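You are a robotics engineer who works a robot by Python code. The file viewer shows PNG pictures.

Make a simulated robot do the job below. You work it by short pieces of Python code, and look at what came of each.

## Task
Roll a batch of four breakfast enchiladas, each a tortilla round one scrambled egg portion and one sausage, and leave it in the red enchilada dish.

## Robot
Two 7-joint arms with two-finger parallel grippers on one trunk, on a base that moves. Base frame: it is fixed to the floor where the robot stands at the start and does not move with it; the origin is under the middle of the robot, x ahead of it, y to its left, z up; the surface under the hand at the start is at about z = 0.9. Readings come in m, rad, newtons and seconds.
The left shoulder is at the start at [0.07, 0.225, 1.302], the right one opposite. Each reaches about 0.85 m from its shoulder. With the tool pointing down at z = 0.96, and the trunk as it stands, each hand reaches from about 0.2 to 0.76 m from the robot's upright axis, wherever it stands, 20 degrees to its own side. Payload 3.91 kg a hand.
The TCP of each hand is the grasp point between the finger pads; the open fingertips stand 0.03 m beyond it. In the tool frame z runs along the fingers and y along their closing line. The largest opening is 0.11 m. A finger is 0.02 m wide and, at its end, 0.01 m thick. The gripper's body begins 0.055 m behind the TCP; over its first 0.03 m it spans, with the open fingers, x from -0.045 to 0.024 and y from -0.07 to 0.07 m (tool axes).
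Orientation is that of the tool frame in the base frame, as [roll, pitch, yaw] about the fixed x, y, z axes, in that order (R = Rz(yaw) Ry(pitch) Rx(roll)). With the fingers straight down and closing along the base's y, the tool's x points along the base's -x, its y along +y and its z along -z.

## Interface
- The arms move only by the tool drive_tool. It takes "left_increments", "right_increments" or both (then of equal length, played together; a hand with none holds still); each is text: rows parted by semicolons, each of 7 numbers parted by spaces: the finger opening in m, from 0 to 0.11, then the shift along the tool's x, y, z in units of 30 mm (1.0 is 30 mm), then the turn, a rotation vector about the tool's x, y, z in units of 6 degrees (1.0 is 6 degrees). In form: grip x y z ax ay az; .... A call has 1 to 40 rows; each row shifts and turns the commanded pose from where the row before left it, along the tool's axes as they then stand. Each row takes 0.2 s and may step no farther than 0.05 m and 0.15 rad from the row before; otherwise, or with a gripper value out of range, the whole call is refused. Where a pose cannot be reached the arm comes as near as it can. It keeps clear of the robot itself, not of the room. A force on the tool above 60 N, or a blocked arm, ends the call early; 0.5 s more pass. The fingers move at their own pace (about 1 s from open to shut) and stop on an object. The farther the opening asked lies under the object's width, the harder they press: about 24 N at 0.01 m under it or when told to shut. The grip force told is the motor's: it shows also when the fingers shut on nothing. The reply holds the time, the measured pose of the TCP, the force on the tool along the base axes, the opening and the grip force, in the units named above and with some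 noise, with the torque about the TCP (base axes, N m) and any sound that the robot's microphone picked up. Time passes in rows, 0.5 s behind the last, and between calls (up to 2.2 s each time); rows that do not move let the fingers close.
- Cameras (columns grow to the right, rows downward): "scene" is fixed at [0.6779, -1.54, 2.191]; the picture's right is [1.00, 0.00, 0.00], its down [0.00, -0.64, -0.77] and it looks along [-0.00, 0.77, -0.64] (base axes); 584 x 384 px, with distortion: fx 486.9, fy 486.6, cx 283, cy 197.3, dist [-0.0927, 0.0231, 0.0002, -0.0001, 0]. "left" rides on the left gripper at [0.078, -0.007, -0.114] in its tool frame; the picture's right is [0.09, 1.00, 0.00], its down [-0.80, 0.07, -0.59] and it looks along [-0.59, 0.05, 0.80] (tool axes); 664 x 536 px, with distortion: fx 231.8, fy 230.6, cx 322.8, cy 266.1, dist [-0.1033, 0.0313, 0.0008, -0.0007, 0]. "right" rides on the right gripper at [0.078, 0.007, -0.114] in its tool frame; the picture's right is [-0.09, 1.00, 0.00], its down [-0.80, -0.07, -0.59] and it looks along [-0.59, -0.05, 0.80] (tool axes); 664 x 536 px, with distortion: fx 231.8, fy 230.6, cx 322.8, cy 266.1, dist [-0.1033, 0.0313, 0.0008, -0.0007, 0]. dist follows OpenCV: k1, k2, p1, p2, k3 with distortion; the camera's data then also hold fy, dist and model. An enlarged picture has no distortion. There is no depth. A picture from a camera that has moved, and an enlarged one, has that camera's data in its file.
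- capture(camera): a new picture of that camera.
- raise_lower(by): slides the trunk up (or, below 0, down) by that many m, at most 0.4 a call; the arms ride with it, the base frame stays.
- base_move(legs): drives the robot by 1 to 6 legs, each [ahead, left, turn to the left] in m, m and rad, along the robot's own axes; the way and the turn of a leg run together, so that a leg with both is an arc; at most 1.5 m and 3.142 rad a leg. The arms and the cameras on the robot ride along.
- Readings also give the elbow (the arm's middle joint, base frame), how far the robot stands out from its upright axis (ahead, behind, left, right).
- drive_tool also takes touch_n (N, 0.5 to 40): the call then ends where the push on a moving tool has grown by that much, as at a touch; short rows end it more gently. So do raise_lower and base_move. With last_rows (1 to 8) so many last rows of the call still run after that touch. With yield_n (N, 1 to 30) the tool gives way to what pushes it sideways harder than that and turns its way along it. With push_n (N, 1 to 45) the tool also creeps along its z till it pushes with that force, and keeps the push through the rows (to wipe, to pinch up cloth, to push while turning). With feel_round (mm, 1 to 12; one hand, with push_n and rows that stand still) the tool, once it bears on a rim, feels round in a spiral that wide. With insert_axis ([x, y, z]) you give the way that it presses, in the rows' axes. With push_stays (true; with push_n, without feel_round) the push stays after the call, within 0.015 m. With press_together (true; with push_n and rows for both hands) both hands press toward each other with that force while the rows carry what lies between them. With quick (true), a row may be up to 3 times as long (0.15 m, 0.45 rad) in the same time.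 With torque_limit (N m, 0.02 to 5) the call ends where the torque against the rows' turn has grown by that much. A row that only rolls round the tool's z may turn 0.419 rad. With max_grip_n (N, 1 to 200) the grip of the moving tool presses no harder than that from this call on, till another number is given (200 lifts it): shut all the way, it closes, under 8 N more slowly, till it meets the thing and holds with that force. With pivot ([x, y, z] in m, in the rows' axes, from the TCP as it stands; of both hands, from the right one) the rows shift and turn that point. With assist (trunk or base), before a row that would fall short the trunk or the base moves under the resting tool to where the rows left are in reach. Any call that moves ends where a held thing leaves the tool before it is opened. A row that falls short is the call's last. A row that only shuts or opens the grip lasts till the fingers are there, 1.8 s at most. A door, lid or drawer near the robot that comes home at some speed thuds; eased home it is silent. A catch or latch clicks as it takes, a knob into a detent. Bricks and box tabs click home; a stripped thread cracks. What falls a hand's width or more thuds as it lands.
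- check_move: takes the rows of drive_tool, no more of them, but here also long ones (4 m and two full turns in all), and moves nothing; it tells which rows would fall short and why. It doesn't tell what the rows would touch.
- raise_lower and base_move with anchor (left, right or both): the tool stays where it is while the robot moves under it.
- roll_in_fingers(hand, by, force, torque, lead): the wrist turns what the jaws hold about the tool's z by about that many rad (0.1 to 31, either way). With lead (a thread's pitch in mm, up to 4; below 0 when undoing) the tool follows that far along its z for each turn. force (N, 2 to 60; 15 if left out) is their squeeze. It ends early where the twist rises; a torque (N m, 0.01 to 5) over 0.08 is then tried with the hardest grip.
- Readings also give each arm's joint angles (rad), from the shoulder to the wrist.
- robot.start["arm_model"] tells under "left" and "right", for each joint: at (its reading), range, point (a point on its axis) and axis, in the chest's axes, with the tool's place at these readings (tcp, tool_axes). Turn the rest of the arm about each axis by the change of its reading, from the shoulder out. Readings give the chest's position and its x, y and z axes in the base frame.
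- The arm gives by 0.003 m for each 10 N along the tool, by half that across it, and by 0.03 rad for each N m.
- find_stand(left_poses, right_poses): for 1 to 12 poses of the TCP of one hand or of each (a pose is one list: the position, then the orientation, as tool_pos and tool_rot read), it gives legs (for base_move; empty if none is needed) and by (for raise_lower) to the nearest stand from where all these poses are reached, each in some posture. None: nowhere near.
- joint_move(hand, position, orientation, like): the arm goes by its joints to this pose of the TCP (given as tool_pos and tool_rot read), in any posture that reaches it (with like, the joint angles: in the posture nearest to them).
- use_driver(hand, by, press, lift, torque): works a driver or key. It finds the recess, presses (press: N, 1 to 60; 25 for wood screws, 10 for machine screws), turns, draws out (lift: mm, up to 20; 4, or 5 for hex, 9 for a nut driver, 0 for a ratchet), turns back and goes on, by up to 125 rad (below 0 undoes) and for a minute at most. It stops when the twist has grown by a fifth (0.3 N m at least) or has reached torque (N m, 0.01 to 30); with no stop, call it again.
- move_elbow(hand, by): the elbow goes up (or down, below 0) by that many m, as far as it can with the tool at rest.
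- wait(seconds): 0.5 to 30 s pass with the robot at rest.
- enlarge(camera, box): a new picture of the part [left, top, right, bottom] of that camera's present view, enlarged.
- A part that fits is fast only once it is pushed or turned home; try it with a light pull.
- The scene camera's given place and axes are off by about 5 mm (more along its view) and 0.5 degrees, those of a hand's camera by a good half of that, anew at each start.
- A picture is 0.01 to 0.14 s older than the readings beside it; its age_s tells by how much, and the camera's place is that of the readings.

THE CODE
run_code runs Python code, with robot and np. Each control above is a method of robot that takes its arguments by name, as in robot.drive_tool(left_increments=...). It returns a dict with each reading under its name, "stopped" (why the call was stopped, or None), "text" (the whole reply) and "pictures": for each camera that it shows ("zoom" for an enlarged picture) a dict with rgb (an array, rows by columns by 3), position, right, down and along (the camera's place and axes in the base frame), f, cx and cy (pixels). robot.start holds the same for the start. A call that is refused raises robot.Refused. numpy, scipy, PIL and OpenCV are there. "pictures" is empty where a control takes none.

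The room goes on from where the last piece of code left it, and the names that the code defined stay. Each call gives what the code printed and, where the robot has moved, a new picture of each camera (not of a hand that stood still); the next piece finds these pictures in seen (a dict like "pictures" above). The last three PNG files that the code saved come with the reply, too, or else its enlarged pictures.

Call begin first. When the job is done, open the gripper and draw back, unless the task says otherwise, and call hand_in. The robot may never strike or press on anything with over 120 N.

Request:
begin()

```text
The code runs in /workdir/runs/start0.
clock: 0.0
left_tool_pos: [0.5243, 0.3217, 1.244]
left_tool_rot: [-3.142, -0.001, -3.14]
left_force: [1.1, 0.4, 0.3]
left_wrist_torque: [-0.01, 0.02, 0.02]
left_gripper_width: 0.1099
left_gripper_force: 0.0
left_joint angles: [-0.593, 2.546, 0.634, 1.456, -1.429, 0.777, 2.108]
left_elbow: [0.2263, 0.3834, 1.5074]
right_tool_pos: [0.5836, -0.1285, 1.1848]
right_tool_rot: [-3.14, 0.0, 3.14]
right_force: [0.5, 0.3, 0.7]
right_wrist_torque: [0.01, 0.02, -0.03]
right_gripper_width: 0.1098
right_gripper_force: 0.0
right_joint angles: [2.135, 0.246, -2.096, 1.171, -1.461, 0.639, 2.386]
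right_elbow: [0.3236, -0.2808, 1.4505]
trunk travel left (down, up): [-0.797, 0.143]
robot x, y, heading: [0.0006, 0.0012, -0.001]
stands out: [0.636, 0.265, 0.464, 0.361]
chest position: [0.0062, 0.0009, 1.3016]
chest axes: [[1.0, 0.0, -0.0047], [0.0, 1.0, -0.0008], [0.0047, 0.0008, 1.0]]
at 0 s; pictures: scene, right, left
```

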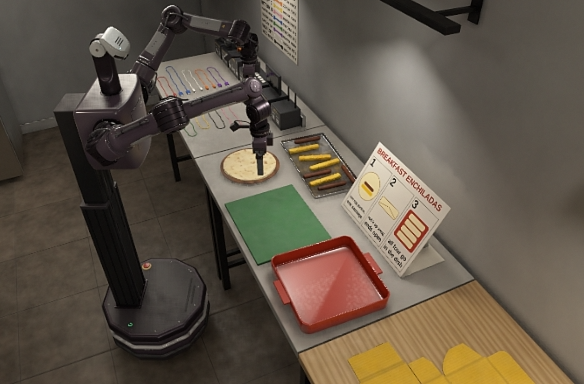

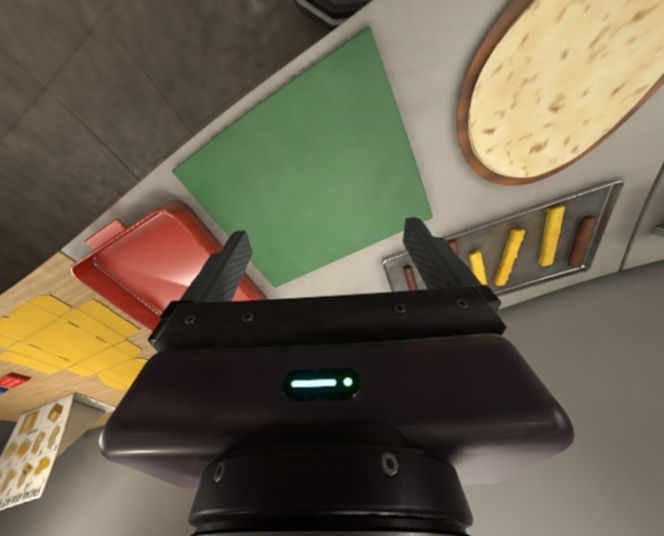

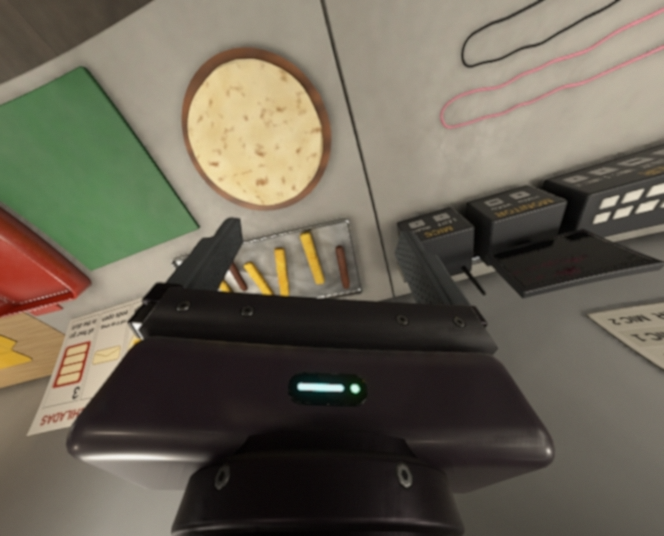

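```python
import os
from PIL import Image
print(robot.start.keys())
print(robot.start['arm_model'])
for k,v in robot.start['pictures'].items():
    print(k,{a:b for a,b in v.items() if a!='rgb'})
r=robot.enlarge(camera='scene',box=[330,130,460,290])
Image.fromarray(r['pictures']['zoom']['rgb']).save('a.png')
print(r['pictures']['zoom']['rgb'].shape, r['text'])
r=robot.enlarge(camera='scene',box=[210,120,370,230])
Image.fromarray(r['pictures']['zoom']['rgb']).save('b.png')
r=robot.enlarge(camera='scene',box=[215,175,415,345])
Image.fromarray(r['pictures']['zoom']['rgb']).save('c.png')
```

```text
dict_keys(['stopped', 'text', 'clock', 'left_tool_pos', 'left_tool_rot', 'left_force', 'left_wrist_torque', 'left_gripper_width', 'left_gripper_force', 'left_joint angles', 'left_elbow', 'right_tool_pos', 'right_tool_rot', 'right_force', 'right_wrist_torque', 'right_gripper_width', 'right_gripper_force', 'right_joint angles', 'right_elbow', 'trunk travel left (down, up)', 'robot x, y, heading', 'stands out', 'chest position', 'chest axes', 'pictures', 'arm_model'])
{'left': {'at': [-0.59428, 2.54713, 0.63303, 1.4556, -1.4296, 0.77632, 2.10836], 'range': [[-1.15192, 2.96706], [-0.40143, 2.56563], [-2.56563, 2.56563], [0.03491, 2.51327], [-1.46608, 1.46608], [-2.00713, 2.00713], [-3.00197, 3.00197]], 'point': [[0.0638, 0.1539, 0.0006], [0.0638, 0.2239, 0.0007], [0.1053, 0.2743, 0.0627], [0.2191, 0.382, 0.2039], [0.4833, 0.2738, 0.1915], [0.5106, 0.319, 0.1383], [0.5111, 0.3191, 0.0833]], 'axis': [[0.0, -1.0, -0.0008], [0.8312, 0.0005, -0.556], [-0.4606, -0.5595, -0.6891], [0.2406, 0.6685, -0.7037], [-0.3594, -0.6121, -0.7044], [-0.8588, 0.5122, -0.0069], [-0.0086, -0.0009, 1.0]], 'slides': [False, False, False, False, False, False, False], 'tcp': [0.5123, 0.3192, -0.0517], 'tool_axes':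 [[-1.0, 0.0003, -0.0086], [0.0003, 1.0, 0.0009], [0.0086, 0.0009, -1.0]]}, 'right': {'at': [2.13419, 0.24574, -2.09614, 1.17059, -1.46049, 0.63827, 2.38552], 'range': [[-1.15192, 2.96706], [-0.40143, 2.56563], [-2.56563, 2.56563], [0.03491, 2.51327], [-1.46608, 1.46608], [-2.00713, 2.00713], [-3.00197, 3.00197]], 'point': [[0.0638, -0.1561, 0.0004], [0.0639, -0.2261, 0.0003], [0.1374, -0.248, 0.0473], [0.3181, -0.2824, 0.1506], [0.5378, -0.1001, 0.1395], [0.5709, -0.1308, 0.0796], [0.5714, -0.1307, 0.0246]], 'axis': [[0.0, -1.0, -0.0008], [0.5381, 0.0007, -0.8429], [0.8176, -0.2437, 0.5217], [-0.3627, 0.4858, 0.7953], [0.5787, -0.5515, 0.6008], [0.6861, 0.7275, 0.0069], [0.0093, 0.0008, -1.0]], 'slides': [False, False, False, False, False, False, False], 'tcp': [0.5726, -0.1306, -0.1104], 'tool_axes': [[-1.0, 0.0001, -0.0093], [0.0001, 1.0, 0.0008], [0.0093, 0.0008, -1.0]]}}
scene {'position': array([ 0.6779, -1.54  ,  2.191 ]), 'right': array([1.    , 0.0023, 0.    ]), 'down': array([ 0.0015, -0.6416, -0.7671]), 'along': array([-0.0018,  0.7671, -0.6416]), 'f': 486.9, 'cx': 283.0, 'cy': 197.3, 'fy': 486.6, 'dist': array([-0.0927,  0.0231,  0.0002, -0.0001,  0.    ]), 'model': 'radial', 'age_s': 0.049}
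right {'position': array([ 0.5059, -0.1215,  1.2996]), 'right': array([ 8.89e-02,  9.96e-01, -3.00e-04]), 'down': array([ 0.8008, -0.0713,  0.5947]), 'along': array([ 0.5923, -0.0531, -0.804 ]), 'f': 231.8, 'cx': 322.8, 'cy': 266.1, 'fy': 230.6, 'dist': array([-0.1033,  0.0313,  0.0008, -0.0007,  0.    ]), 'model': 'radial', 'age_s': 0.022}
left {'position': array([0.4454, 0.3141, 1.3583]), 'right': array([-8.780e-02,  9.961e-01, -5.000e-04]), 'down': array([0.801 , 0.0709, 0.5946]), 'along': array([ 0.5922,  0.0519, -0.804 ]), 'f': 231.8, 'cx': 322.8, 'cy': 266.1, 'fy': 230.6, 'dist': array([-0.1033,  0.0313,  0.0008, -0.0007,  0.    ]), 'model': 'radial', 'age_s': 0.048}
(385, 584, 3) 2.37 times; it has an f, cx and cy of its own
at 0 s; pictures: a.png, b.png, c.png
```

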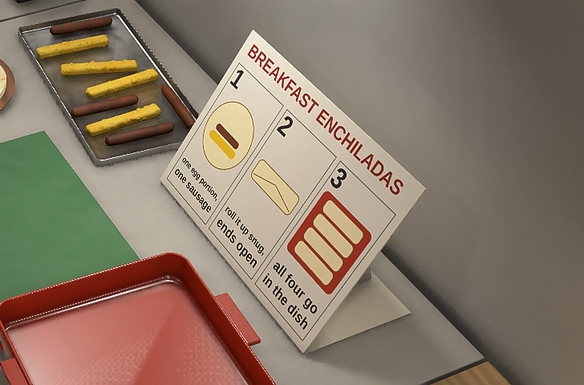

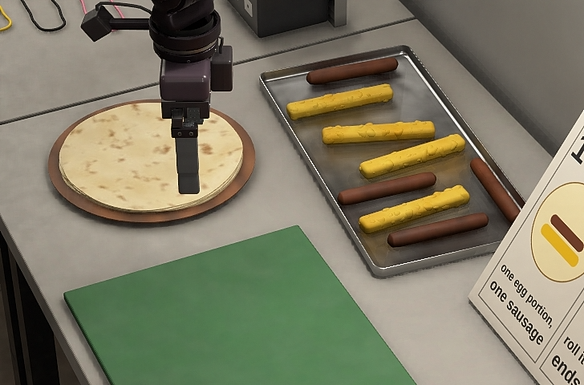

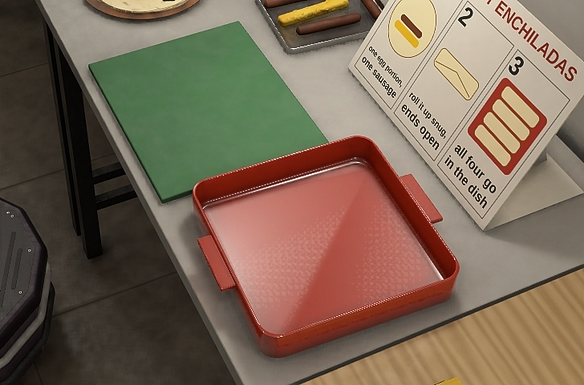

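```python
import cv2, json
from scipy.spatial.transform import Rotation as Ro
np.set_printoptions(precision=4,suppress=True,linewidth=150)
def Kd(p):
    K=np.array([[p['f'],0,p['cx']],[0,p.get('fy',p['f']),p['cy']],[0,0,1.]])
    d=np.array(p['dist'],float) if 'dist' in p and p['dist'] is not None else np.zeros(5)
    return K,d
def ray(p,u,v):
    K,d=Kd(p)
    x,y=cv2.undistortPointsIter(np.array([[[u,v]]],float),K,d,None,None,(3,100,1e-9))[0,0]
    r=p['along']+x*p['right']+y*p['down']
    return np.array(p['position']),r/np.linalg.norm(r)
def onz(p,u,v,z):
    o,r=ray(p,u,v); return o+r*(z-o[2])/r[2]
def proj(p,X):
    K,d=Kd(p); X=np.atleast_2d(X)-p['position']
    C=np.stack([X@p['right'],X@p['down'],X@p['along']],1)
    return cv2.projectPoints(C,np.zeros(3),np.zeros(3),K,d)[0][:,0]
def tri(obs):
    A=np.zeros((3,3));b=np.zeros(3);L=[]
    for p,u,v in obs:
        o,r=ray(p,u,v);M=np.eye(3)-np.outer(r,r);A+=M;b+=M@o;L.append((o,M))
    X=np.linalg.solve(A,b)
    return X,[round(float(np.linalg.norm(M@(X-o))),4) for o,M in L]
def zoom(cam,box,name):
    r=robot.enlarge(camera=cam,box=box);p=r['pictures']['zoom'];Image.fromarray(p['rgb']).save(name);return p
def ortho(p,cx,cy,w,h,z,ang=0,res=0.001):
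    # image up = direction ang (from +x), right = to the right of this
    n,m=int(h/res),int(w/res)
    up=np.array([np.cos(ang),np.sin(ang),0]);rt=np.array([np.sin(ang),-np.cos(ang),0])
    jj,ii=np.meshgrid(np.arange(m),np.arange(n))
    X=np.array([cx,cy,z])+((jj-m/2)*res)[...,None]*rt+((n/2-ii)*res)[...,None]*up
    K,d=Kd(p); Y=X-p['position']
    zc=Y@p['along'];x=(Y@p['right'])/zc;y=(Y@p['down'])/zc;r2=x*x+y*y
    k=1+d[0]*r2+d[1]*r2*r2
    xd=x*k+2*d[2]*x*y+d[3]*(r2+2*x*x);yd=y*k+d[2]*(r2+2*y*y)+2*d[3]*x*y
    u=K[0,0]*xd+K[0,2];v=K[1,1]*yd+K[1,2]
    u[zc<=0]=-10
    return cv2.remap(p['rgb'],u.astype(np.float32),v.astype(np.float32),cv2.INTER_CUBIC)
P=robot.start['pictures']
S,Rr,L=P['scene'],P['right'],P['left']
print(tri([(S,292,184),(Rr,431,216),(L,199,229)]))
print(tri([(S,225,203),(Rr,370,27),(L,83,67)]))
print(tri([(S,257,265),(Rr,173,171)]))
for uv in [(292,184),(225,203),(257,265),(250,166),(271,258),(350,237),(390,296),(306,332),(281,140),(323,134),(316,199),(298,352),(475,279),(193,158)]:
    print(uv,onz(S,*uv,0.9))
zoom('scene',[215,135,290,195],'a.png')
z=zoom('right',[440,0,664,200],'b.png');print({a:b for a,b in z.items() if a!='rgb'})
Image.fromarray(ortho(S,0.7,-0.2,1.2,0.8,0.9,0,0.0012)).save('c.png')
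```

```text
(array([0.7014, 0.0644, 0.9132]), [0.0126, 0.0072, 0.0055])
(array([ 0.4319, -0.0542,  0.9162]), [0.009, 0.0036, 0.0063])
(array([ 0.5783, -0.3796,  0.9077]), [0.0053, 0.0053])
(292, 184) [0.7125 0.0922 0.9   ]
(225, 203) [ 0.4377 -0.0333  0.9   ]
(257, 265) [ 0.5829 -0.3715  0.9   ]
(250, 166) [0.5259 0.2219 0.9   ]
(271, 258) [ 0.6319 -0.3375  0.9   ]
(350, 237) [ 0.9277 -0.2295  0.9   ]
(390, 296) [ 1.0338 -0.511   0.9   ]
(306, 332) [ 0.7476 -0.6521  0.9   ]
(281, 140) [0.6636 0.434  0.9   ]
(323, 134) [0.8694 0.4884 0.9   ]
(316, 199) [ 0.8102 -0.0071  0.9   ]
(298, 352) [ 0.7212 -0.7237  0.9   ]
(475, 279) [ 1.3456 -0.4396  0.9   ]
(193, 158) [0.2602 0.2842 0.9   ]
{'position': array([ 0.5059, -0.1215,  1.2996]), 'right': array([ 0.0889,  0.996 , -0.0003]), 'down': array([ 0.8008, -0.0713,  0.5947]), 'along': array([ 0.5923, -0.0531, -0.804 ]), 'f': 554.5, 'cx': -249.0, 'cy': 700.9, 'age_s': 0.022}
at 0 s; pictures: a.png, b.png, c.png
```

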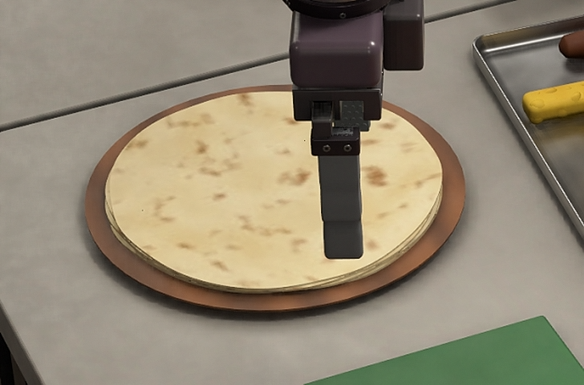

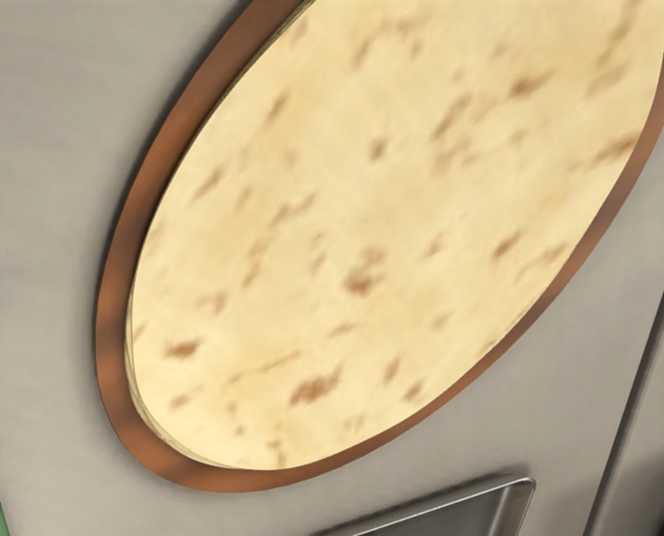

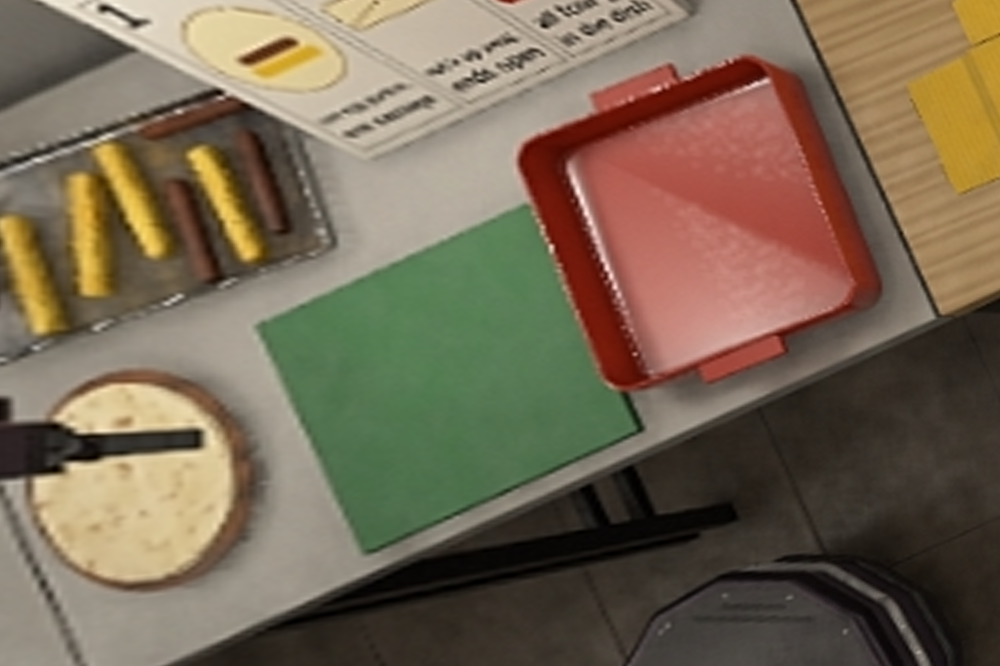

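```python
TH=0.424
Rt=Ro.from_euler('z',TH).as_matrix()
def T(X): return np.asarray(X)@Rt      # base->table
def B(X): return np.asarray(X)@Rt.T    # table->base
for uv in [(226,289),(219,262),(178,181)]:
    print(uv,T(onz(S,*uv,0.0)))
for uv in [(292,184),(225,203),(257,265),(250,166),(281,140),(323,134),(316,199),(298,352),(475,279),(193,158),(341,205),(402,277)]:
    print(uv,T(onz(S,*uv,0.91)))
zoom('scene',[90,150,310,384],'a.png')
zoom('left',[150,30,370,230],'b.png')
```

```text
(226, 289) [0.4214 0.092  0.    ]
(219, 262) [0.4515 0.3079 0.    ]
(178, 181) [0.4297 1.1933 0.    ]
(292, 184) [ 0.6819 -0.2205  0.91  ]
(225, 203) [ 0.3821 -0.2218  0.91  ]
(257, 265) [ 0.3754 -0.5869  0.91  ]
(250, 166) [ 0.5661 -0.027   0.91  ]
(281, 140) [0.7773 0.1086 0.91  ]
(323, 134) [0.9856 0.0738 0.91  ]
(316, 199) [ 0.7297 -0.3502  0.91  ]
(298, 352) [ 0.3567 -0.962   0.91  ]
(475, 279) [ 1.0373 -0.9599  0.91  ]
(193, 158) [0.3512 0.1377 0.91  ]
(341, 205) [ 0.8046 -0.4249  0.91  ]
(402, 277) [ 0.8103 -0.8448  0.91  ]
at 0 s; pictures: a.png, b.png
```

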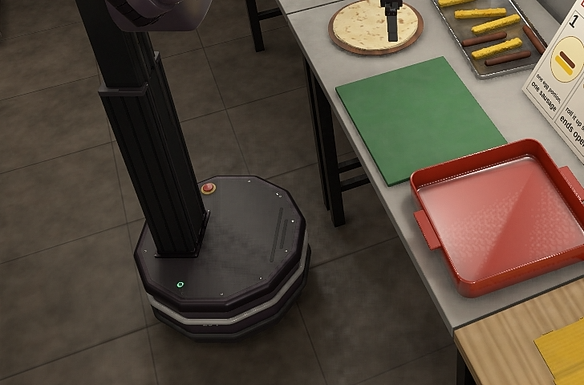

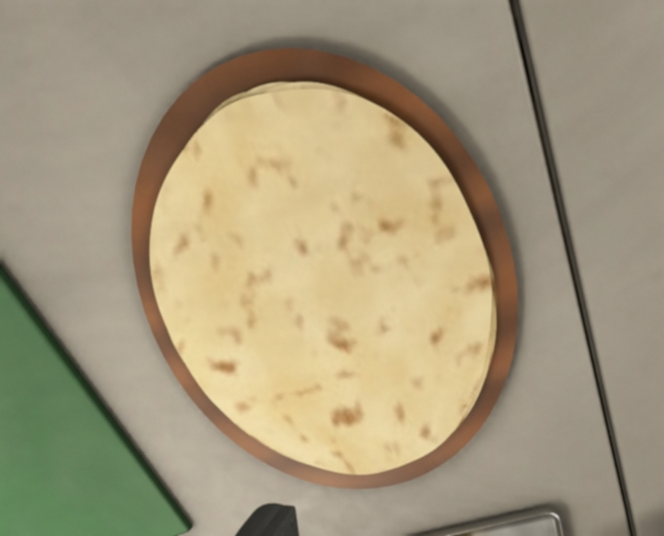

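```python
st=dict(robot.start)
def upd(r):
    global st
    for k,v in r.items():
        if k!='pictures': st[k]=v
    return r
t=B([0.03,-0.30,0])
r=upd(robot.base_move(legs=[[0,0,TH],[0.03,-0.30,0]]))
print(r['text'])
```

```text
clock: 4.0
left_tool_pos: [0.4934, 0.2513, 1.2446]
left_tool_rot: [-3.141, 0.0, -2.711]
left_force: [-0.1, -0.3, -0.7]
left_wrist_torque: [-0.01, 0.0, 0.02]
left_gripper_width: 0.1099
left_gripper_force: 0.0
left_joint angles: [-0.593, 2.546, 0.634, 1.456, -1.431, 0.778, 2.107]
left_elbow: [0.1985, 0.183, 1.5067]
right_tool_pos: [0.7382, -0.1328, 1.1853]
right_tool_rot: [-3.14, -0.001, -2.709]
right_force: [0.1, 0.4, 0.4]
right_wrist_torque: [0.02, 0.03, -0.01]
right_gripper_width: 0.1098
right_gripper_force: 0.1
right_joint angles: [2.135, 0.244, -2.096, 1.169, -1.463, 0.639, 2.384]
right_elbow: [0.5671, -0.3769, 1.4517]
trunk travel left (down, up): [-0.797, 0.143]
robot x, y, heading: [0.157, -0.2616, 0.431]
stands out: [0.636, 0.265, 0.463, 0.362]
chest position: [0.1589, -0.2579, 1.3006]
chest axes: [[0.9073, 0.4205, -0.0048], [-0.4205, 0.9073, -0.0002], [0.0043, 0.0022, 1.0]]
at 4 s; pictures: scene, right, left
```

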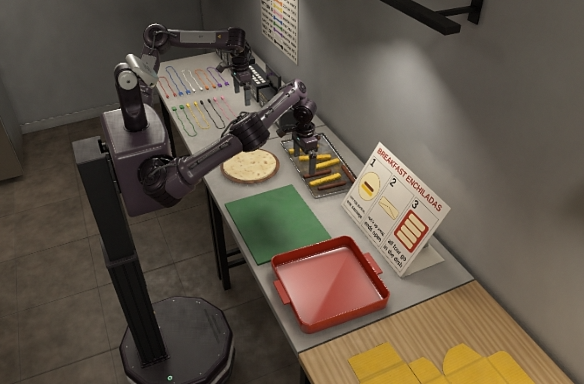

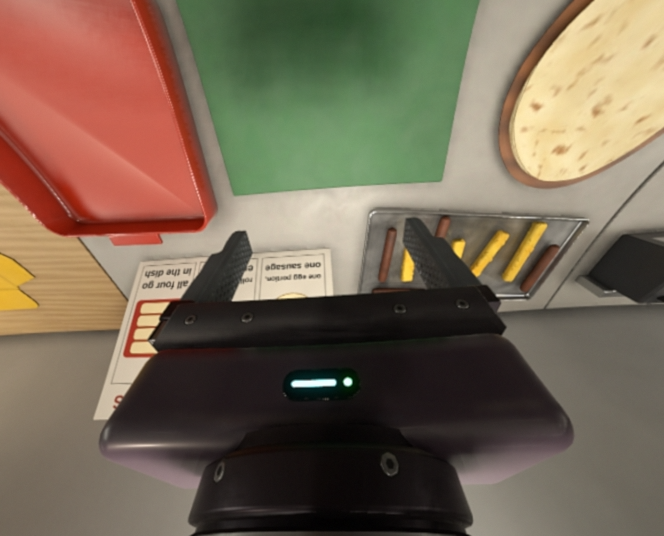

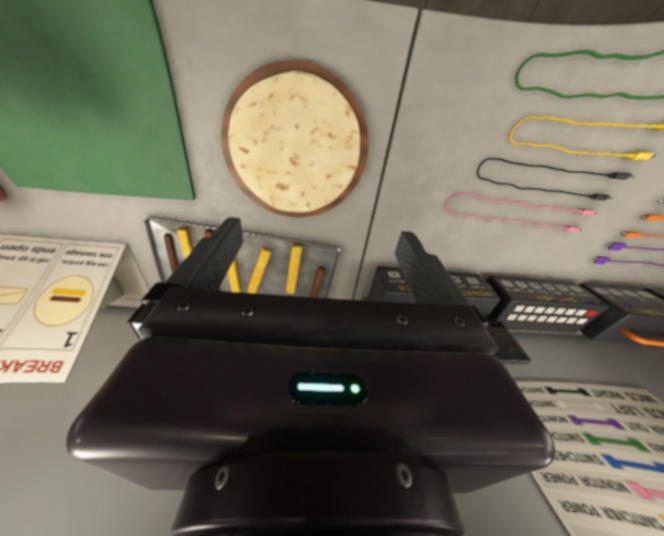

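```python
from scipy.spatial.transform import Slerp
R0=np.diag([-1.,1,-1])
def ori(yaw=0,pitch=0,roll=0):
    return Ro.from_euler('z',yaw,degrees=True).as_matrix()@Ro.from_euler('y',-pitch,degrees=True).as_matrix()@Ro.from_euler('x',roll,degrees=True).as_matrix()@R0
def pose(h):
    return T(st[h+'_tool_pos']), Rt.T@Ro.from_euler('xyz',st[h+'_tool_rot']).as_matrix()
def ypr(R):
    e=Ro.from_matrix(R@R0.T).as_euler('xyz',degrees=True); return np.array([e[2],-e[1],e[0]])
G={'left':0.11,'right':0.11}
def interp(h,wps,step=0.03,astep=0.12,start=None):
    p,R=start if start is not None else pose(h); g=G[h]; out=[(p,R,g)]
    for w in wps:
        p1=p if w[0] is None else np.array(w[0],float); R1=R if len(w)<2 or w[1] is None else w[1]; g1=g if len(w)<3 or w[2] is None else w[2]
        rv=Ro.from_matrix(R.T@R1).as_rotvec()
        n=max(1,int(np.ceil(max(np.linalg.norm(p1-p)/step,np.linalg.norm(rv)/astep)-1e-9)))
        if len(w)>3: n=max(n,w[3])
        for i in range(1,n+1):
            out.append((p+(p1-p)*i/n,R@Ro.from_rotvec(rv*i/n).as_matrix(),g1))
        p,R,g=p1,R1,g1
    return out
def torows(seq):
    rows=[]
    for (p,R,_),(p1,R1,g) in zip(seq[:-1],seq[1:]):
        d=R.T@(p1-p)/0.03; a=np.degrees(Ro.from_matrix(R.T@R1).as_rotvec())/6
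        rows.append('%.4f '%g+' '.join('%.4f'%x for x in list(d)+list(a)))
    return rows
def show(h=None):
    for k in ([h] if h else ['left','right']):
        p,R=pose(k)
        print(k,p,ypr(R).round(1),'F',T(st[k+'_force']).round(1),'w',st[k+'_gripper_width'],'gf',st[k+'_gripper_force'],'t',st['clock'])
def extra(r):
    keys=set(k for k in r.keys())
    return [l for l in r['text'].split('\n') if l.split(':')[0] not in keys and not l.startswith('at ')]
def go(h,wps,step=0.03,astep=0.12,start=None,quiet=False,**kw):
    seq=interp(h,wps,step,astep,start); rows=torows(seq)
    for i in range(0,len(rows),40):
        r=upd(robot.drive_tool(**{h+'_increments':';'.join(rows[i:i+40])},**kw))
        G[h]=seq[min(i+40,len(rows))][2]
        e=extra(r)
        if r['stopped'] or e: print('STOP' if r['stopped'] else '',r['stopped'],e)
        if r['stopped']: break
    if not quiet: show(h)
    return r
def chk(h,wps):
    seq=interp(h,wps,0.1,0.4); rows=torows(seq)
    r=robot.check_move(**{h+'_increments':';'.join(rows)}); print(r['text']); return r
def cap(c,name=None):
    p=robot.capture(camera=c)['pictures'][c]
    if name: Image.fromarray(p['rgb']).save(name)
    return p
def onzT(p,u,v,z): return T(onz(p,u,v,z))
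def orthoT(p,a,l,w,h,z,res=0.0005,name=None,grid=0.05):
    c=B([a,l,0]); im=ortho(p,c[0],c[1],w,h,z,TH,res).copy()
    n,m=im.shape[:2]
    if grid:
        for aa in np.arange(np.ceil((a-h/2)/grid),(a+h/2)/grid)*grid:
            i=int(round(n/2-(aa-a)/res)); ov=im.copy(); cv2.line(ov,(0,i),(m,i),(0,80,255),1); im=cv2.addWeighted(ov,.35,im,.65,0); cv2.putText(im,'%.2f'%aa,(2,i-2),0,0.45,(0,0,255),1,cv2.LINE_AA)
        for ll in np.arange(np.ceil((l-w/2)/grid),(l+w/2)/grid)*grid:
            j=int(round(m/2-(ll-l)/res)); ov=im.copy(); cv2.line(ov,(j,0),(j,n),(0,80,255),1); im=cv2.addWeighted(ov,.35,im,.65,0); cv2.putText(im,'%.2f'%ll,(j+2,12),0,0.45,(0,0,255),1,cv2.LINE_AA)
    if name: Image.fromarray(im).save(name)
    return im
show()
L1=seen['left'];R1=seen['right']
chk('left',[([0.74,-0.1,1.12],ori(0,0))])
chk('left',[([0.85,-0.1,0.94],ori(0,20))])
chk('right',[([0.5,-0.42,1.15],ori(0,-15))])
```

```text
left [0.5531 0.0261 1.2446] [ 0.4 -0.  -0. ] F [-0.2 -0.2 -0.7] w 0.1099 gf 0.0 t 4.0
right [ 0.6182 -0.4247  1.1853] [ 0.5 -0.1 -0.1] F [0.3 0.3 0.4] w 0.1098 gf 0.1 t 4.0
left hand would fall short: row 1, 2, 3 (row 1: joint 2, 5 at its end (1 is at the shoulder); short by 0.063 m and 0.0 rad; another posture of the arm reaches the last pose; with assist the robot looks for a place from which the rows are in reach)
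left hand would fall short: row 2, 3, 4, 5 (row 2: joint 1, 2, 5 at its end (1 is at the shoulder); short by 0.035 m and 0.017 rad; no clear posture reaches the last pose from here; it does with the base 0.1 m ahead and 0.0 to the left; with assist the robot looks for a place from which the rows are in reach)
every row is in reach
at 4 s; pictures: scene
```

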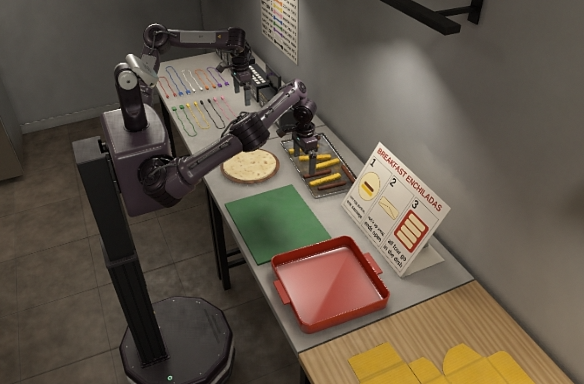

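```python
from scipy.optimize import least_squares
AM=robot.start['arm_model']
def chest():
    return T(st['chest position']), Rt.T@np.array(st['chest axes']).T
def fk(h,q,ch=None,pts=False):
    m=AM[h]; R=np.eye(3); t=np.zeros(3); PP=[]
    for i in range(7):
        ax=np.array(m['axis'][i]);ax=ax/np.linalg.norm(ax);pt=np.array(m['point'][i])
        PP.append(R@pt+t)
        Ri=cv2.Rodrigues(ax*(q[i]-m['at'][i]))[0]
        t=t+R@(pt-Ri@pt); R=R@Ri
    p=R@np.array(m['tcp'])+t; Rr_=R@np.array(m['tool_axes']).T
    c,C=ch if ch is not None else chest()
    if pts: return [C@x+c for x in PP]+[C@p+c]
    return C@p+c,C@Rr_
def ik(h,p,R,q0,ch=None,wc=0.003):
    rg=np.array(AM[h]['range']);mid=rg.mean(1);hw=(rg[:,1]-rg[:,0])/2
    ch=ch if ch is not None else chest()
    def f(q):
        pp,RR=fk(h,q,ch)
        return np.r_[(pp-p),0.2*cv2.Rodrigues(R.T@RR)[0][:,0],wc*((q-mid)/hw)**3]
    s=least_squares(f,np.clip(q0,rg[:,0]+1e-3,rg[:,1]-1e-3),bounds=(rg[:,0],rg[:,1]),max_nfev=60)
    return s.x,np.linalg.norm(s.fun[:6]),np.min(np.minimum(s.x-rg[:,0],rg[:,1]-s.x))
def iks(h,p,R,ch=None,n=14):
    rg=np.array(AM[h]['range']);out=[];rs=np.random.RandomState(1)
    for i in range(n):
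        q,e,mg=ik(h,np.array(p),R,rs.uniform(rg[:,0],rg[:,1]),ch)
        if e<0.003 and all(np.abs(q-o[0]).max()>0.2 for o in out): out.append((q,e,mg))
    out.sort(key=lambda o:-o[2])
    for q,e,mg in out: print('  ',q.round(2),round(e,4),round(mg,2),'elbow',fk(h,q,ch,True)[3].round(2))
    return out
for h in ['left','right']:
    print(fk(h,st[h+'_joint angles'])[0],pose(h)[0]); print(np.array(fk(h,st[h+'_joint angles'],pts=True)))
for h,p,R in [('left',[0.56,-0.03,0.95],ori(0)),('left',[0.56,-0.03,0.95],ori(-90)),('left',[0.56,-0.03,0.95],ori(90)),('left',[0.52,-0.4,0.95],ori(0)),('left',[0.52,-0.4,0.95],ori(-90)),('right',[0.52,-0.4,0.95],ori(0)),('right',[0.52,-0.4,0.95],ori(90)),('right',[0.52,-0.4,0.95],ori(-90))]:
    print(h,p,ypr(R));iks(h,p,R)
```

```text
[0.5472 0.0236 1.247 ] [0.5531 0.0261 1.2446]
[[ 0.101  -0.1459  1.3009]
 [ 0.1003 -0.0759  1.3009]
 [ 0.1415 -0.025   1.3627]
 [ 0.2546  0.0841  1.5034]
 [ 0.5198 -0.0216  1.4903]
 [ 0.5464  0.0238  1.437 ]
 [ 0.5466  0.0238  1.382 ]
 [ 0.5472  0.0236  1.247 ]]
[ 0.6119 -0.4251  1.1881] [ 0.6182 -0.4247  1.1853]
[[ 0.1041 -0.4559  1.3007]
 [ 0.1049 -0.5259  1.3006]
 [ 0.1788 -0.5469  1.3474]
 [ 0.3603 -0.5791  1.45  ]
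 [ 0.5781 -0.3946  1.4381]
 [ 0.6112 -0.4251  1.3781]
 [ 0.6114 -0.4251  1.3231]
 [ 0.6119 -0.4251  1.1881]]
left [0.56, -0.03, 0.95] [ 0. -0.  0.]
   [ 1.66  0.74 -2.01  1.45 -1.21  0.11  2.28] 0.0 0.26 elbow [0.33 0.11 1.31]
   [ 0.35  0.1  -0.02  1.6   0.27 -1.96 -0.27] 0.0001 0.05 elbow [ 0.22 -0.05  1.03]
   [ 1.91 -0.4   2.43  1.53  0.86  0.34 -2.69] 0.0001 0.0 elbow [ 0.37 -0.18  1.38]
left [0.56, -0.03, 0.95] [-90.  -0.   0.]
   [ 1.69  0.72 -2.06  1.46 -1.18  0.13  0.73] 0.0 0.29 elbow [0.33 0.11 1.32]
   [ 0.34  0.06  0.03  1.6   0.14 -1.95 -1.76] 0.0001 0.06 elbow [ 0.22 -0.05  1.03]
left [0.56, -0.03, 0.95] [90. -0.  0.]
   [ 1.73  0.71 -2.13  1.47 -1.13  0.17 -2.39] 0.0 0.33 elbow [0.34 0.11 1.33]
   [ 0.35  0.1  -0.03  1.6   0.29 -1.96  1.28] 0.0001 0.05 elbow [ 0.22 -0.04  1.03]
   [ 1.95 -0.36  2.51  1.54  0.78  0.37 -1.17] 0.0001 0.04 elbow [ 0.37 -0.17  1.39]
left [0.52, -0.4, 0.95] [ 0. -0.  0.]
   [ 1.54 -0.21 -1.88  1.01 -1.3   0.14  2.8 ] 0.0001 0.17 elbow [ 0.39 -0.15  1.29]
   [ 0.51 -0.31 -0.71  1.26  0.42 -1.86  0.35] 0.0001 0.09 elbow [ 0.25 -0.18  1.06]
   [ 1.89 -0.37 -2.43  1.21 -0.7   0.59 -3.  ] 0.0001 0.0 elbow [ 0.37 -0.19  1.37]
left [0.52, -0.4, 0.95] [-90.  -0.   0.]
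   [ 1.64 -0.24 -2.03  1.06 -1.18  0.28  1.33] 0.0001 0.16 elbow [ 0.39 -0.16  1.31]
   [ 0.51 -0.31 -0.71  1.26  0.4  -1.86 -1.21] 0.0001 0.09 elbow [ 0.25 -0.18  1.06]
right [0.52, -0.4, 0.95] [ 0. -0.  0.]
   [ 1.65  0.43 -1.97  1.59 -1.2   0.07  2.74] 0.0001 0.26 elbow [ 0.39 -0.63  1.32]
   [ 0.29  0.02 -0.41  1.71  0.34 -1.99  0.09] 0.0001 0.02 elbow [ 0.21 -0.52  1.02]
right [0.52, -0.4, 0.95] [90. -0.  0.]
   [ 1.73  0.4  -2.08  1.61 -1.12  0.13  1.21] 0.0 0.34 elbow [ 0.39 -0.62  1.33]
   [ 0.28  0.02 -0.4   1.71  0.31 -1.99 -1.46] 0.0001 0.02 elbow [ 0.21 -0.52  1.02]
right [0.52, -0.4, 0.95] [-90.  -0.   0.]
   [ 1.74  0.39 -2.1   1.61 -1.1   0.14 -1.92] 0.0 0.36 elbow [ 0.39 -0.62  1.34]
   [ 0.3   0.04 -0.44  1.71  0.39 -1.99  1.63] 0.0001 0.01 elbow [ 0.21 -0.53  1.02]
at 4 s; pictures: none, as the robot has not moved
```

```python
def jm(h,p,R,like=None):
    kw={} if like is None else {'like':[float(x) for x in like]}
    r=upd(robot.joint_move(hand=h,position=[float(x) for x in B(p)],orientation=[float(x) for x in Ro.from_matrix(Rt@R).as_euler('xyz')],**kw))
    print(r['stopped'],extra(r),st[h+'_joint angles']);show(h);return r
o=iks('left',[0.55,0.0,1.15],ori(0))
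jm('left',[0.55,0.0,1.15],ori(0),like=[1.9,0.74,-2.01,1.45,-1.21,0.3,2.28])
```

```text
[ 2.33  0.71 -2.36  1.59 -1.33  0.54  2.28] 0.0 0.14 elbow [0.28 0.11 1.45]
   [-0.72  2.5   0.62  1.62 -1.18  0.63  2.34] 0.0001 0.06 elbow [0.27 0.1  1.48]
   [ 2.36 -0.37  2.38  1.64  1.06  0.69 -2.74] 0.0001 0.04 elbow [ 0.31 -0.17  1.49]
None [] [2.243, 0.775, -2.199, 1.587, -1.436, 0.459, 2.257]
left [ 0.5502 -0.0003  1.1488] [ 0.1 -0.1 -0.2] F [-0.7 -0.3  1.1] w 0.1099 gf 0.1 t 10.7
at 11 s; pictures: scene, left
```

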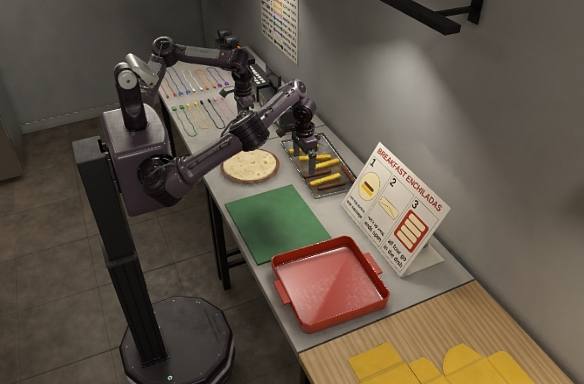

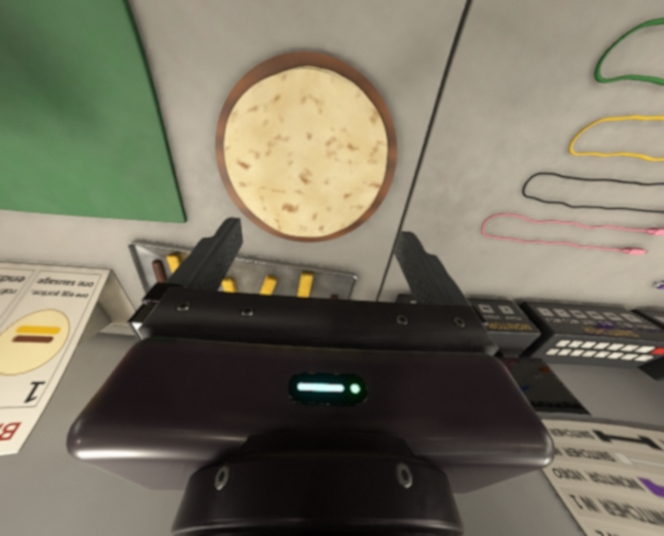

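```python
L2=seen['left']
go('right',[([0.56,-0.72,1.15],ori(0))])
R2=cap('right')
orthoT(R2,0.55,-0.72,0.5,0.45,0.905,0.0006,'a.png')
orthoT(L2,0.56,-0.03,0.36,0.36,0.915,0.0005,'b.png')
go('left',[([0.56,-0.24,1.1],ori(0)),([0.56,-0.24,0.98],ori(0))])
print(st['left_joint angles'],st['right_joint angles'])
```

```text
right [ 0.5591 -0.7228  1.1499] [ 0. -0.  0.] F [-0.4 -0.2  1.4] w 0.1098 gf 0.1 t 14.1
left [ 0.5593 -0.2348  0.9801] [ 0.1 -0.1  0.2] F [ 0.3 -0.7 -0.6] w 0.1099 gf 0.0 t 17.9
[1.801, 0.218, -2.11, 1.431, -1.117, 0.283, 2.78] [2.398, 0.836, -2.56, 1.391, -1.361, 0.56, 1.927]
at 18 s; pictures: scene, right, left, a.png, b.png
```

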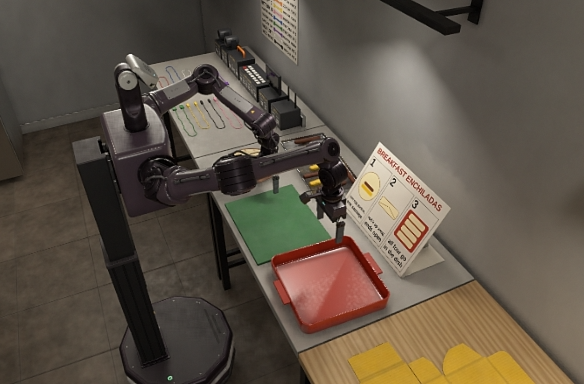

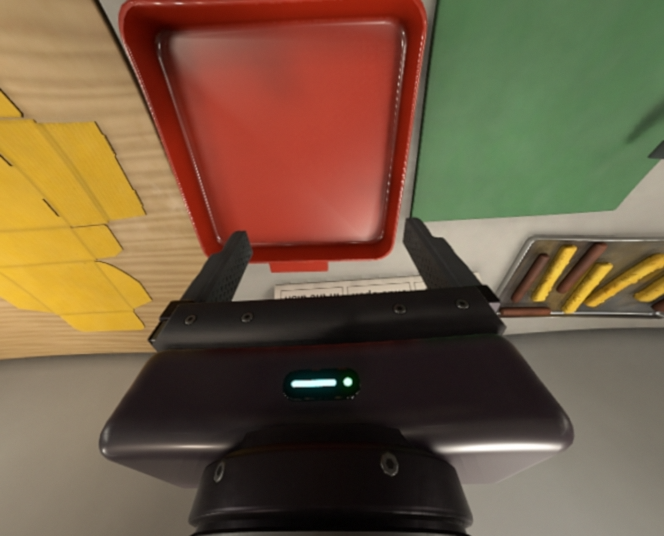

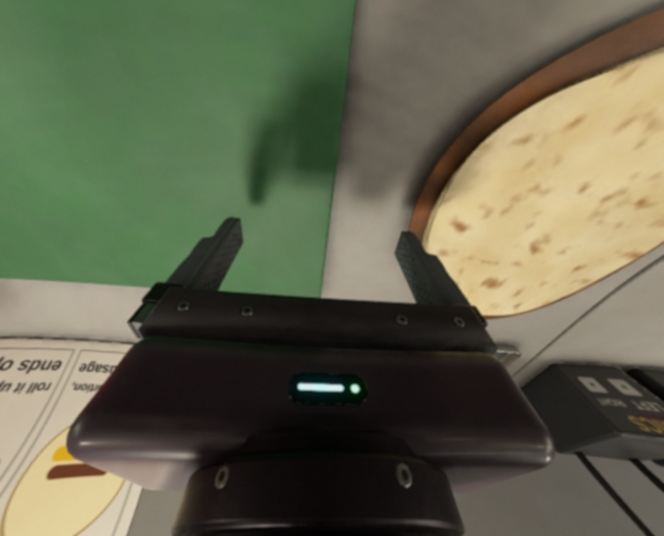

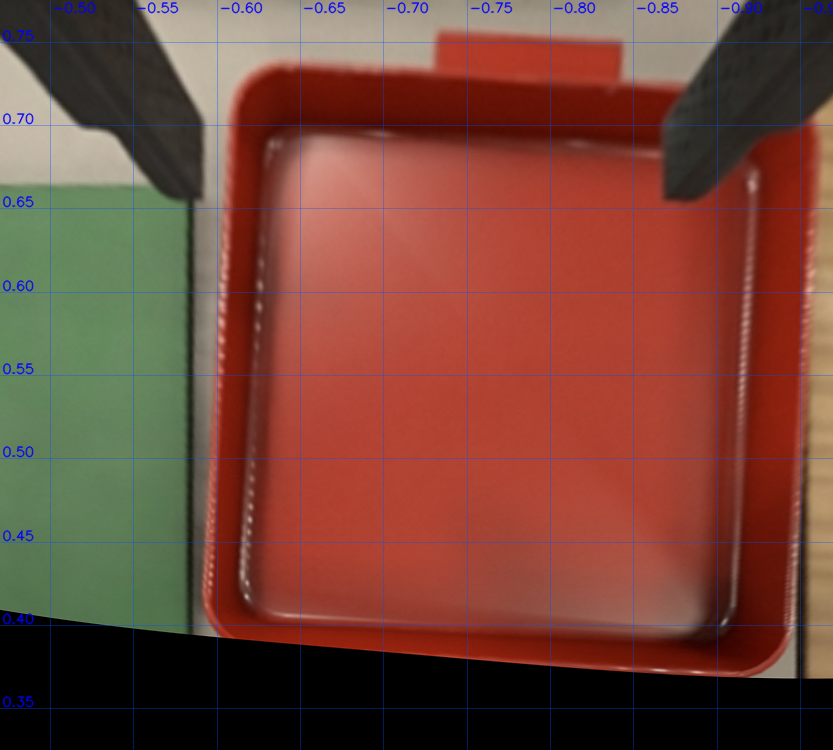

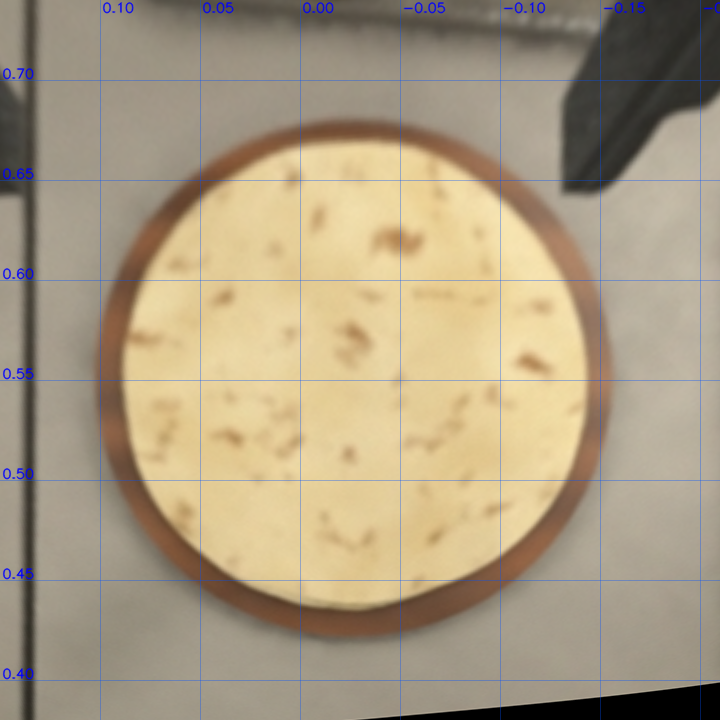

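```python
zoom('left',[400,90,530,250],'a.png')
go('left',[([0.56,-0.28,0.96],ori(0),0.0,6)])
go('left',[([0.56,-0.28,0.92],ori(0),0.0)],step=0.003,touch_n=2)
r=upd(robot.wait(seconds=0.5));show('left')
zoom('left',[240,160,400,300],'b.png')
zoom('scene',[220,130,320,220],'c.png')
```

```text
left [ 0.561  -0.2822  0.9586] [-0.3  0.2 -0.3] F [-0.1  0.   0.2] w 0.0 gf 18.3 t 19.6
STOP stopped in row 7 (left hand): the force on the tool changed by as much as was asked; the commanded pose now lies on the row's line, as far along as the tool got []
left [ 0.5602 -0.2808  0.9416] [ 0.1  0.2 -0.1] F [ 0.4  0.1 -0.3] w 0.0 gf 17.8 t 21.5
left [ 0.5601 -0.2809  0.9418] [ 0.1  0.2 -0.1] F [ 0.9 -0.1  0.1] w 0.0 gf 19.3 t 22.0
at 22 s; pictures: scene, left, a.png, b.png, c.png
```

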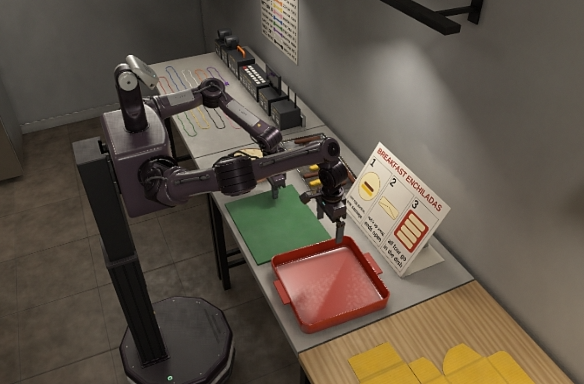

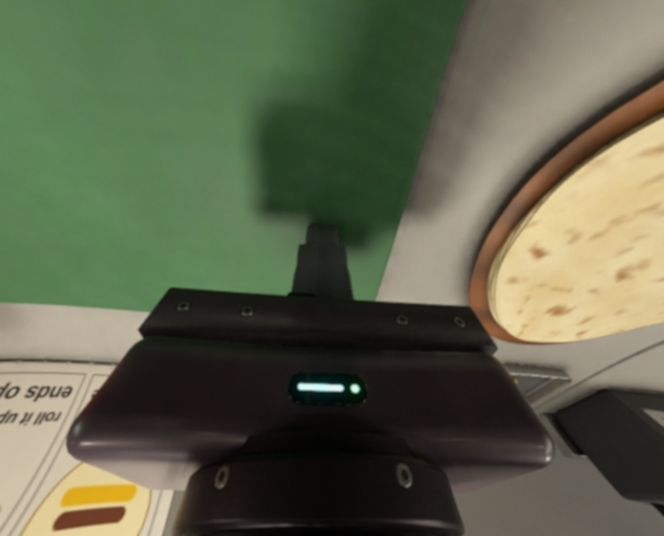

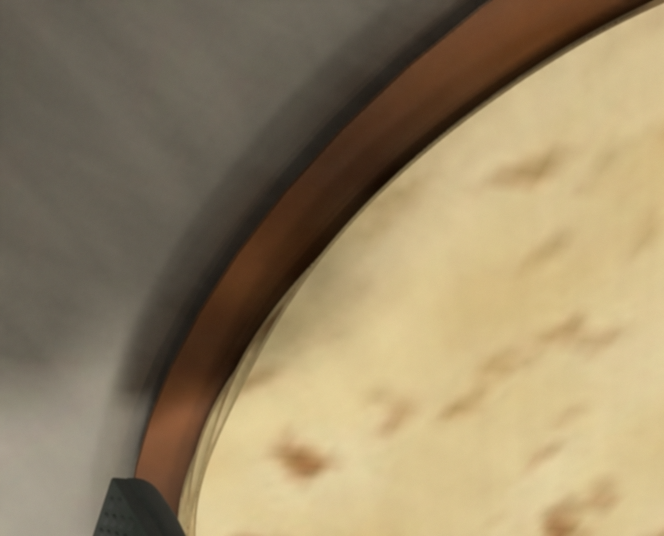

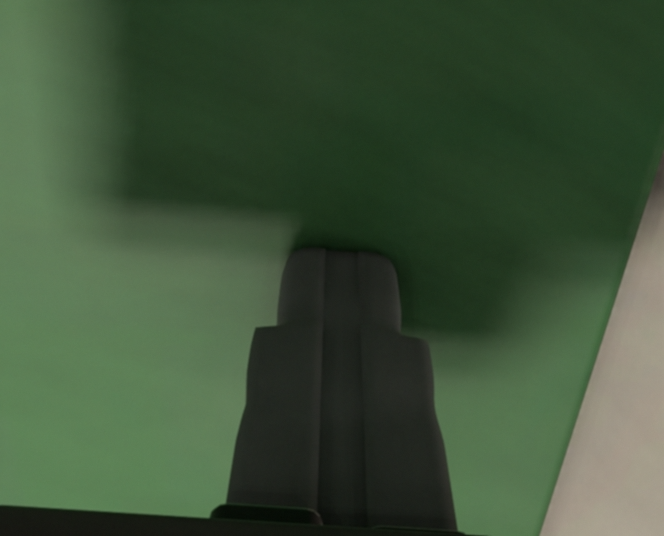

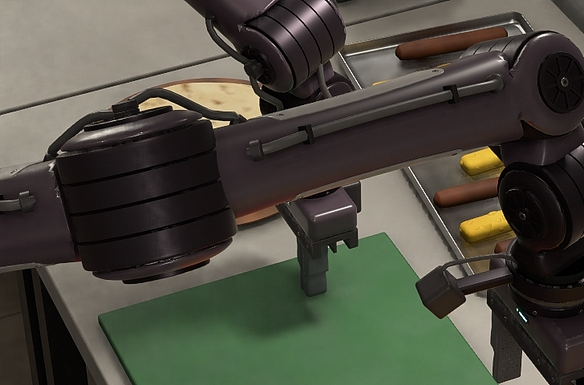

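```python
def fix(h,p,R,g=None,tol=0.0012,n=2):
    for i in range(n):
        pp,RR=pose(h)
        if np.linalg.norm(pp-p)<tol and Ro.from_matrix(RR.T@R).magnitude()<0.008: break
        go(h,[(p,R,g)],quiet=True)
def touch(h,zmin,n=2.5,step=0.002,R=None):
    p,R_=pose(h)
    r=go(h,[([p[0],p[1],zmin],R)],step=step,touch_n=n,quiet=True)
    upd(robot.wait(seconds=0.5));show(h);return pose(h)[0][2]
touch('left',0.935,4,0.001)
go('left',[([0.56,-0.28,0.955],ori(0)),([0.47,-0.195,0.955],ori(0)),([0.47,-0.195,0.942],ori(0))])
touch('left',0.922,3)
go('left',[([0.47,-0.195,0.985],ori(0)),([0.555,-0.03,0.985],ori(0)),([0.555,-0.03,0.965],ori(0))])
touch('left',0.93,2)
```

```text
STOP stopped in row 3 (left hand): the force on the tool changed by as much as was asked; the commanded pose now lies on the row's line, as far along as the tool got []
left [ 0.5599 -0.2807  0.9418] [ 0.1  0.2 -0.1] F [-0.4  0.3 -0.9] w 0.0 gf 19.0 t 23.7
left [ 0.4697 -0.1958  0.9421] [-0.3 -0.1  0.1] F [-0.4 -0.  -0.1] w 0.0 gf 19.0 t 25.6
STOP stopped in row 9 (left hand): the force on the tool changed by as much as was asked; the commanded pose now lies on the row's line, as far along as the tool got []
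left [ 0.4694 -0.1943  0.9289] [-0.3 -0.1  0.1] F [0.8 0.6 0.8] w 0.0 gf 18.7 t 28.5
left [ 0.5539 -0.0302  0.9654] [ 0.2 -0.2  0.3] F [ 1.3 -0.3 -0.2] w 0.0 gf 18.7 t 30.9
STOP stopped in row 11 (left hand): the force on the tool changed by as much as was asked; the commanded pose now lies on the row's line, as far along as the tool got []
left [ 0.5561 -0.0298  0.9465] [ 0.2 -0.1  0.3] F [0.7 1.3 1.3] w 0.0 gf 19.0 t 34.1
at 34 s; pictures: scene, left
```

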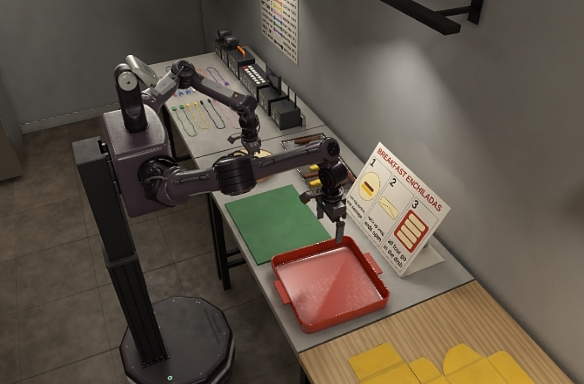

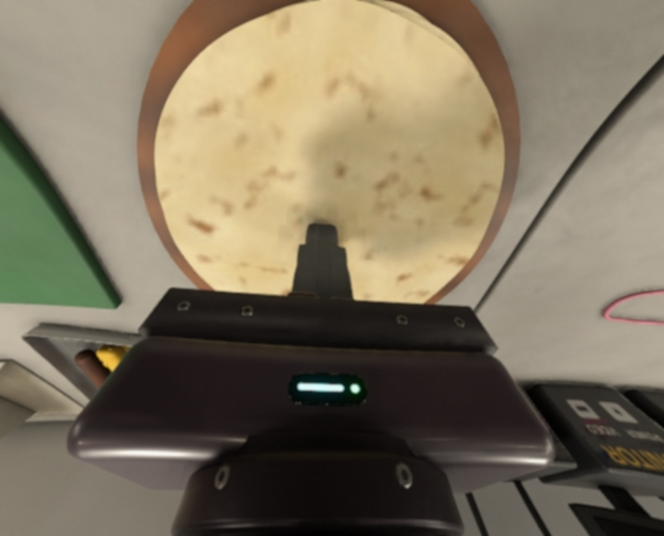

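```python
go('left',[([0.555,-0.03,0.96],ori(0)),([0.555,-0.075,0.96],ori(0))])
chk('right',[([0.55,-0.6,1.12],ori(90)),([0.55,-0.42,1.0],ori(90,0,0)@np.eye(3)),([0.55,-0.36,0.98],ori(90,35))])
```

```text
left [ 0.5528 -0.076   0.9622] [-0.2 -0.  -0.1] F [ 0.5 -0.2 -0.3] w 0.0 gf 18.8 t 35.3
every row is in reach
at 35 s; pictures: scene, left
```

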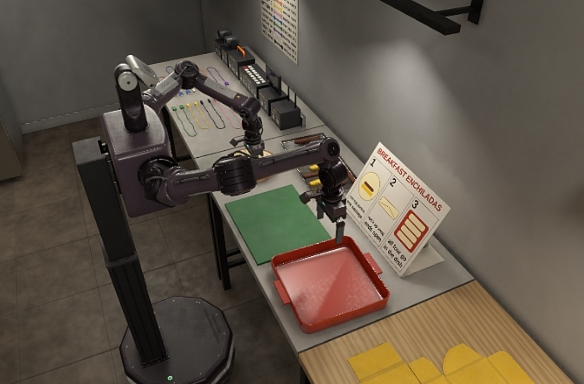

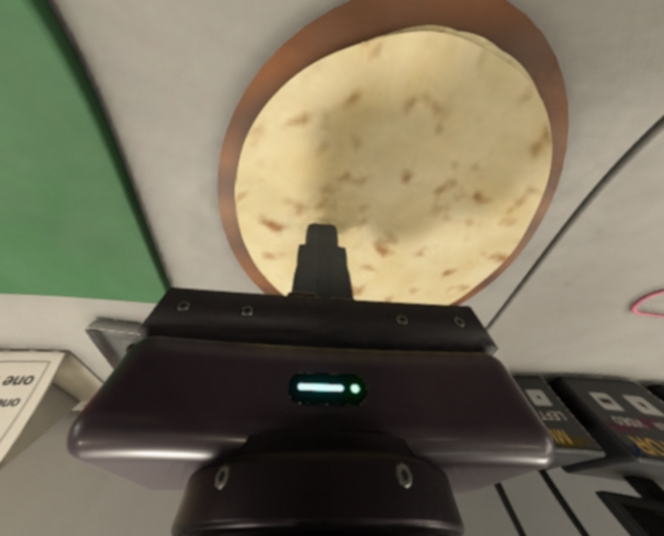

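```python
go('right',[([0.55,-0.6,1.12],ori(90)),([0.55,-0.42,1.02],ori(90,20)),([0.55,-0.30,0.965],ori(90,38))])
print(st['right_joint angles'])
p=cap('right');print(proj(p,B(np.array([[0.555,-0.145,0.915],[0.555,-0.075,0.915]]))))
zoom('right',[250,190,400,310],'a.png')
```

```text
right [ 0.5496 -0.2992  0.9644] [90.3 38.1  0. ] F [ 0.7  0.1 -0.1] w 0.1098 gf 0.1 t 41.5
[1.613, 0.56, -2.016, 1.593, -0.546, 0.335, 1.148]
[[324.2897 257.11  ]
 [326.9283 270.3173]]
at 42 s; pictures: scene, right, a.png
```

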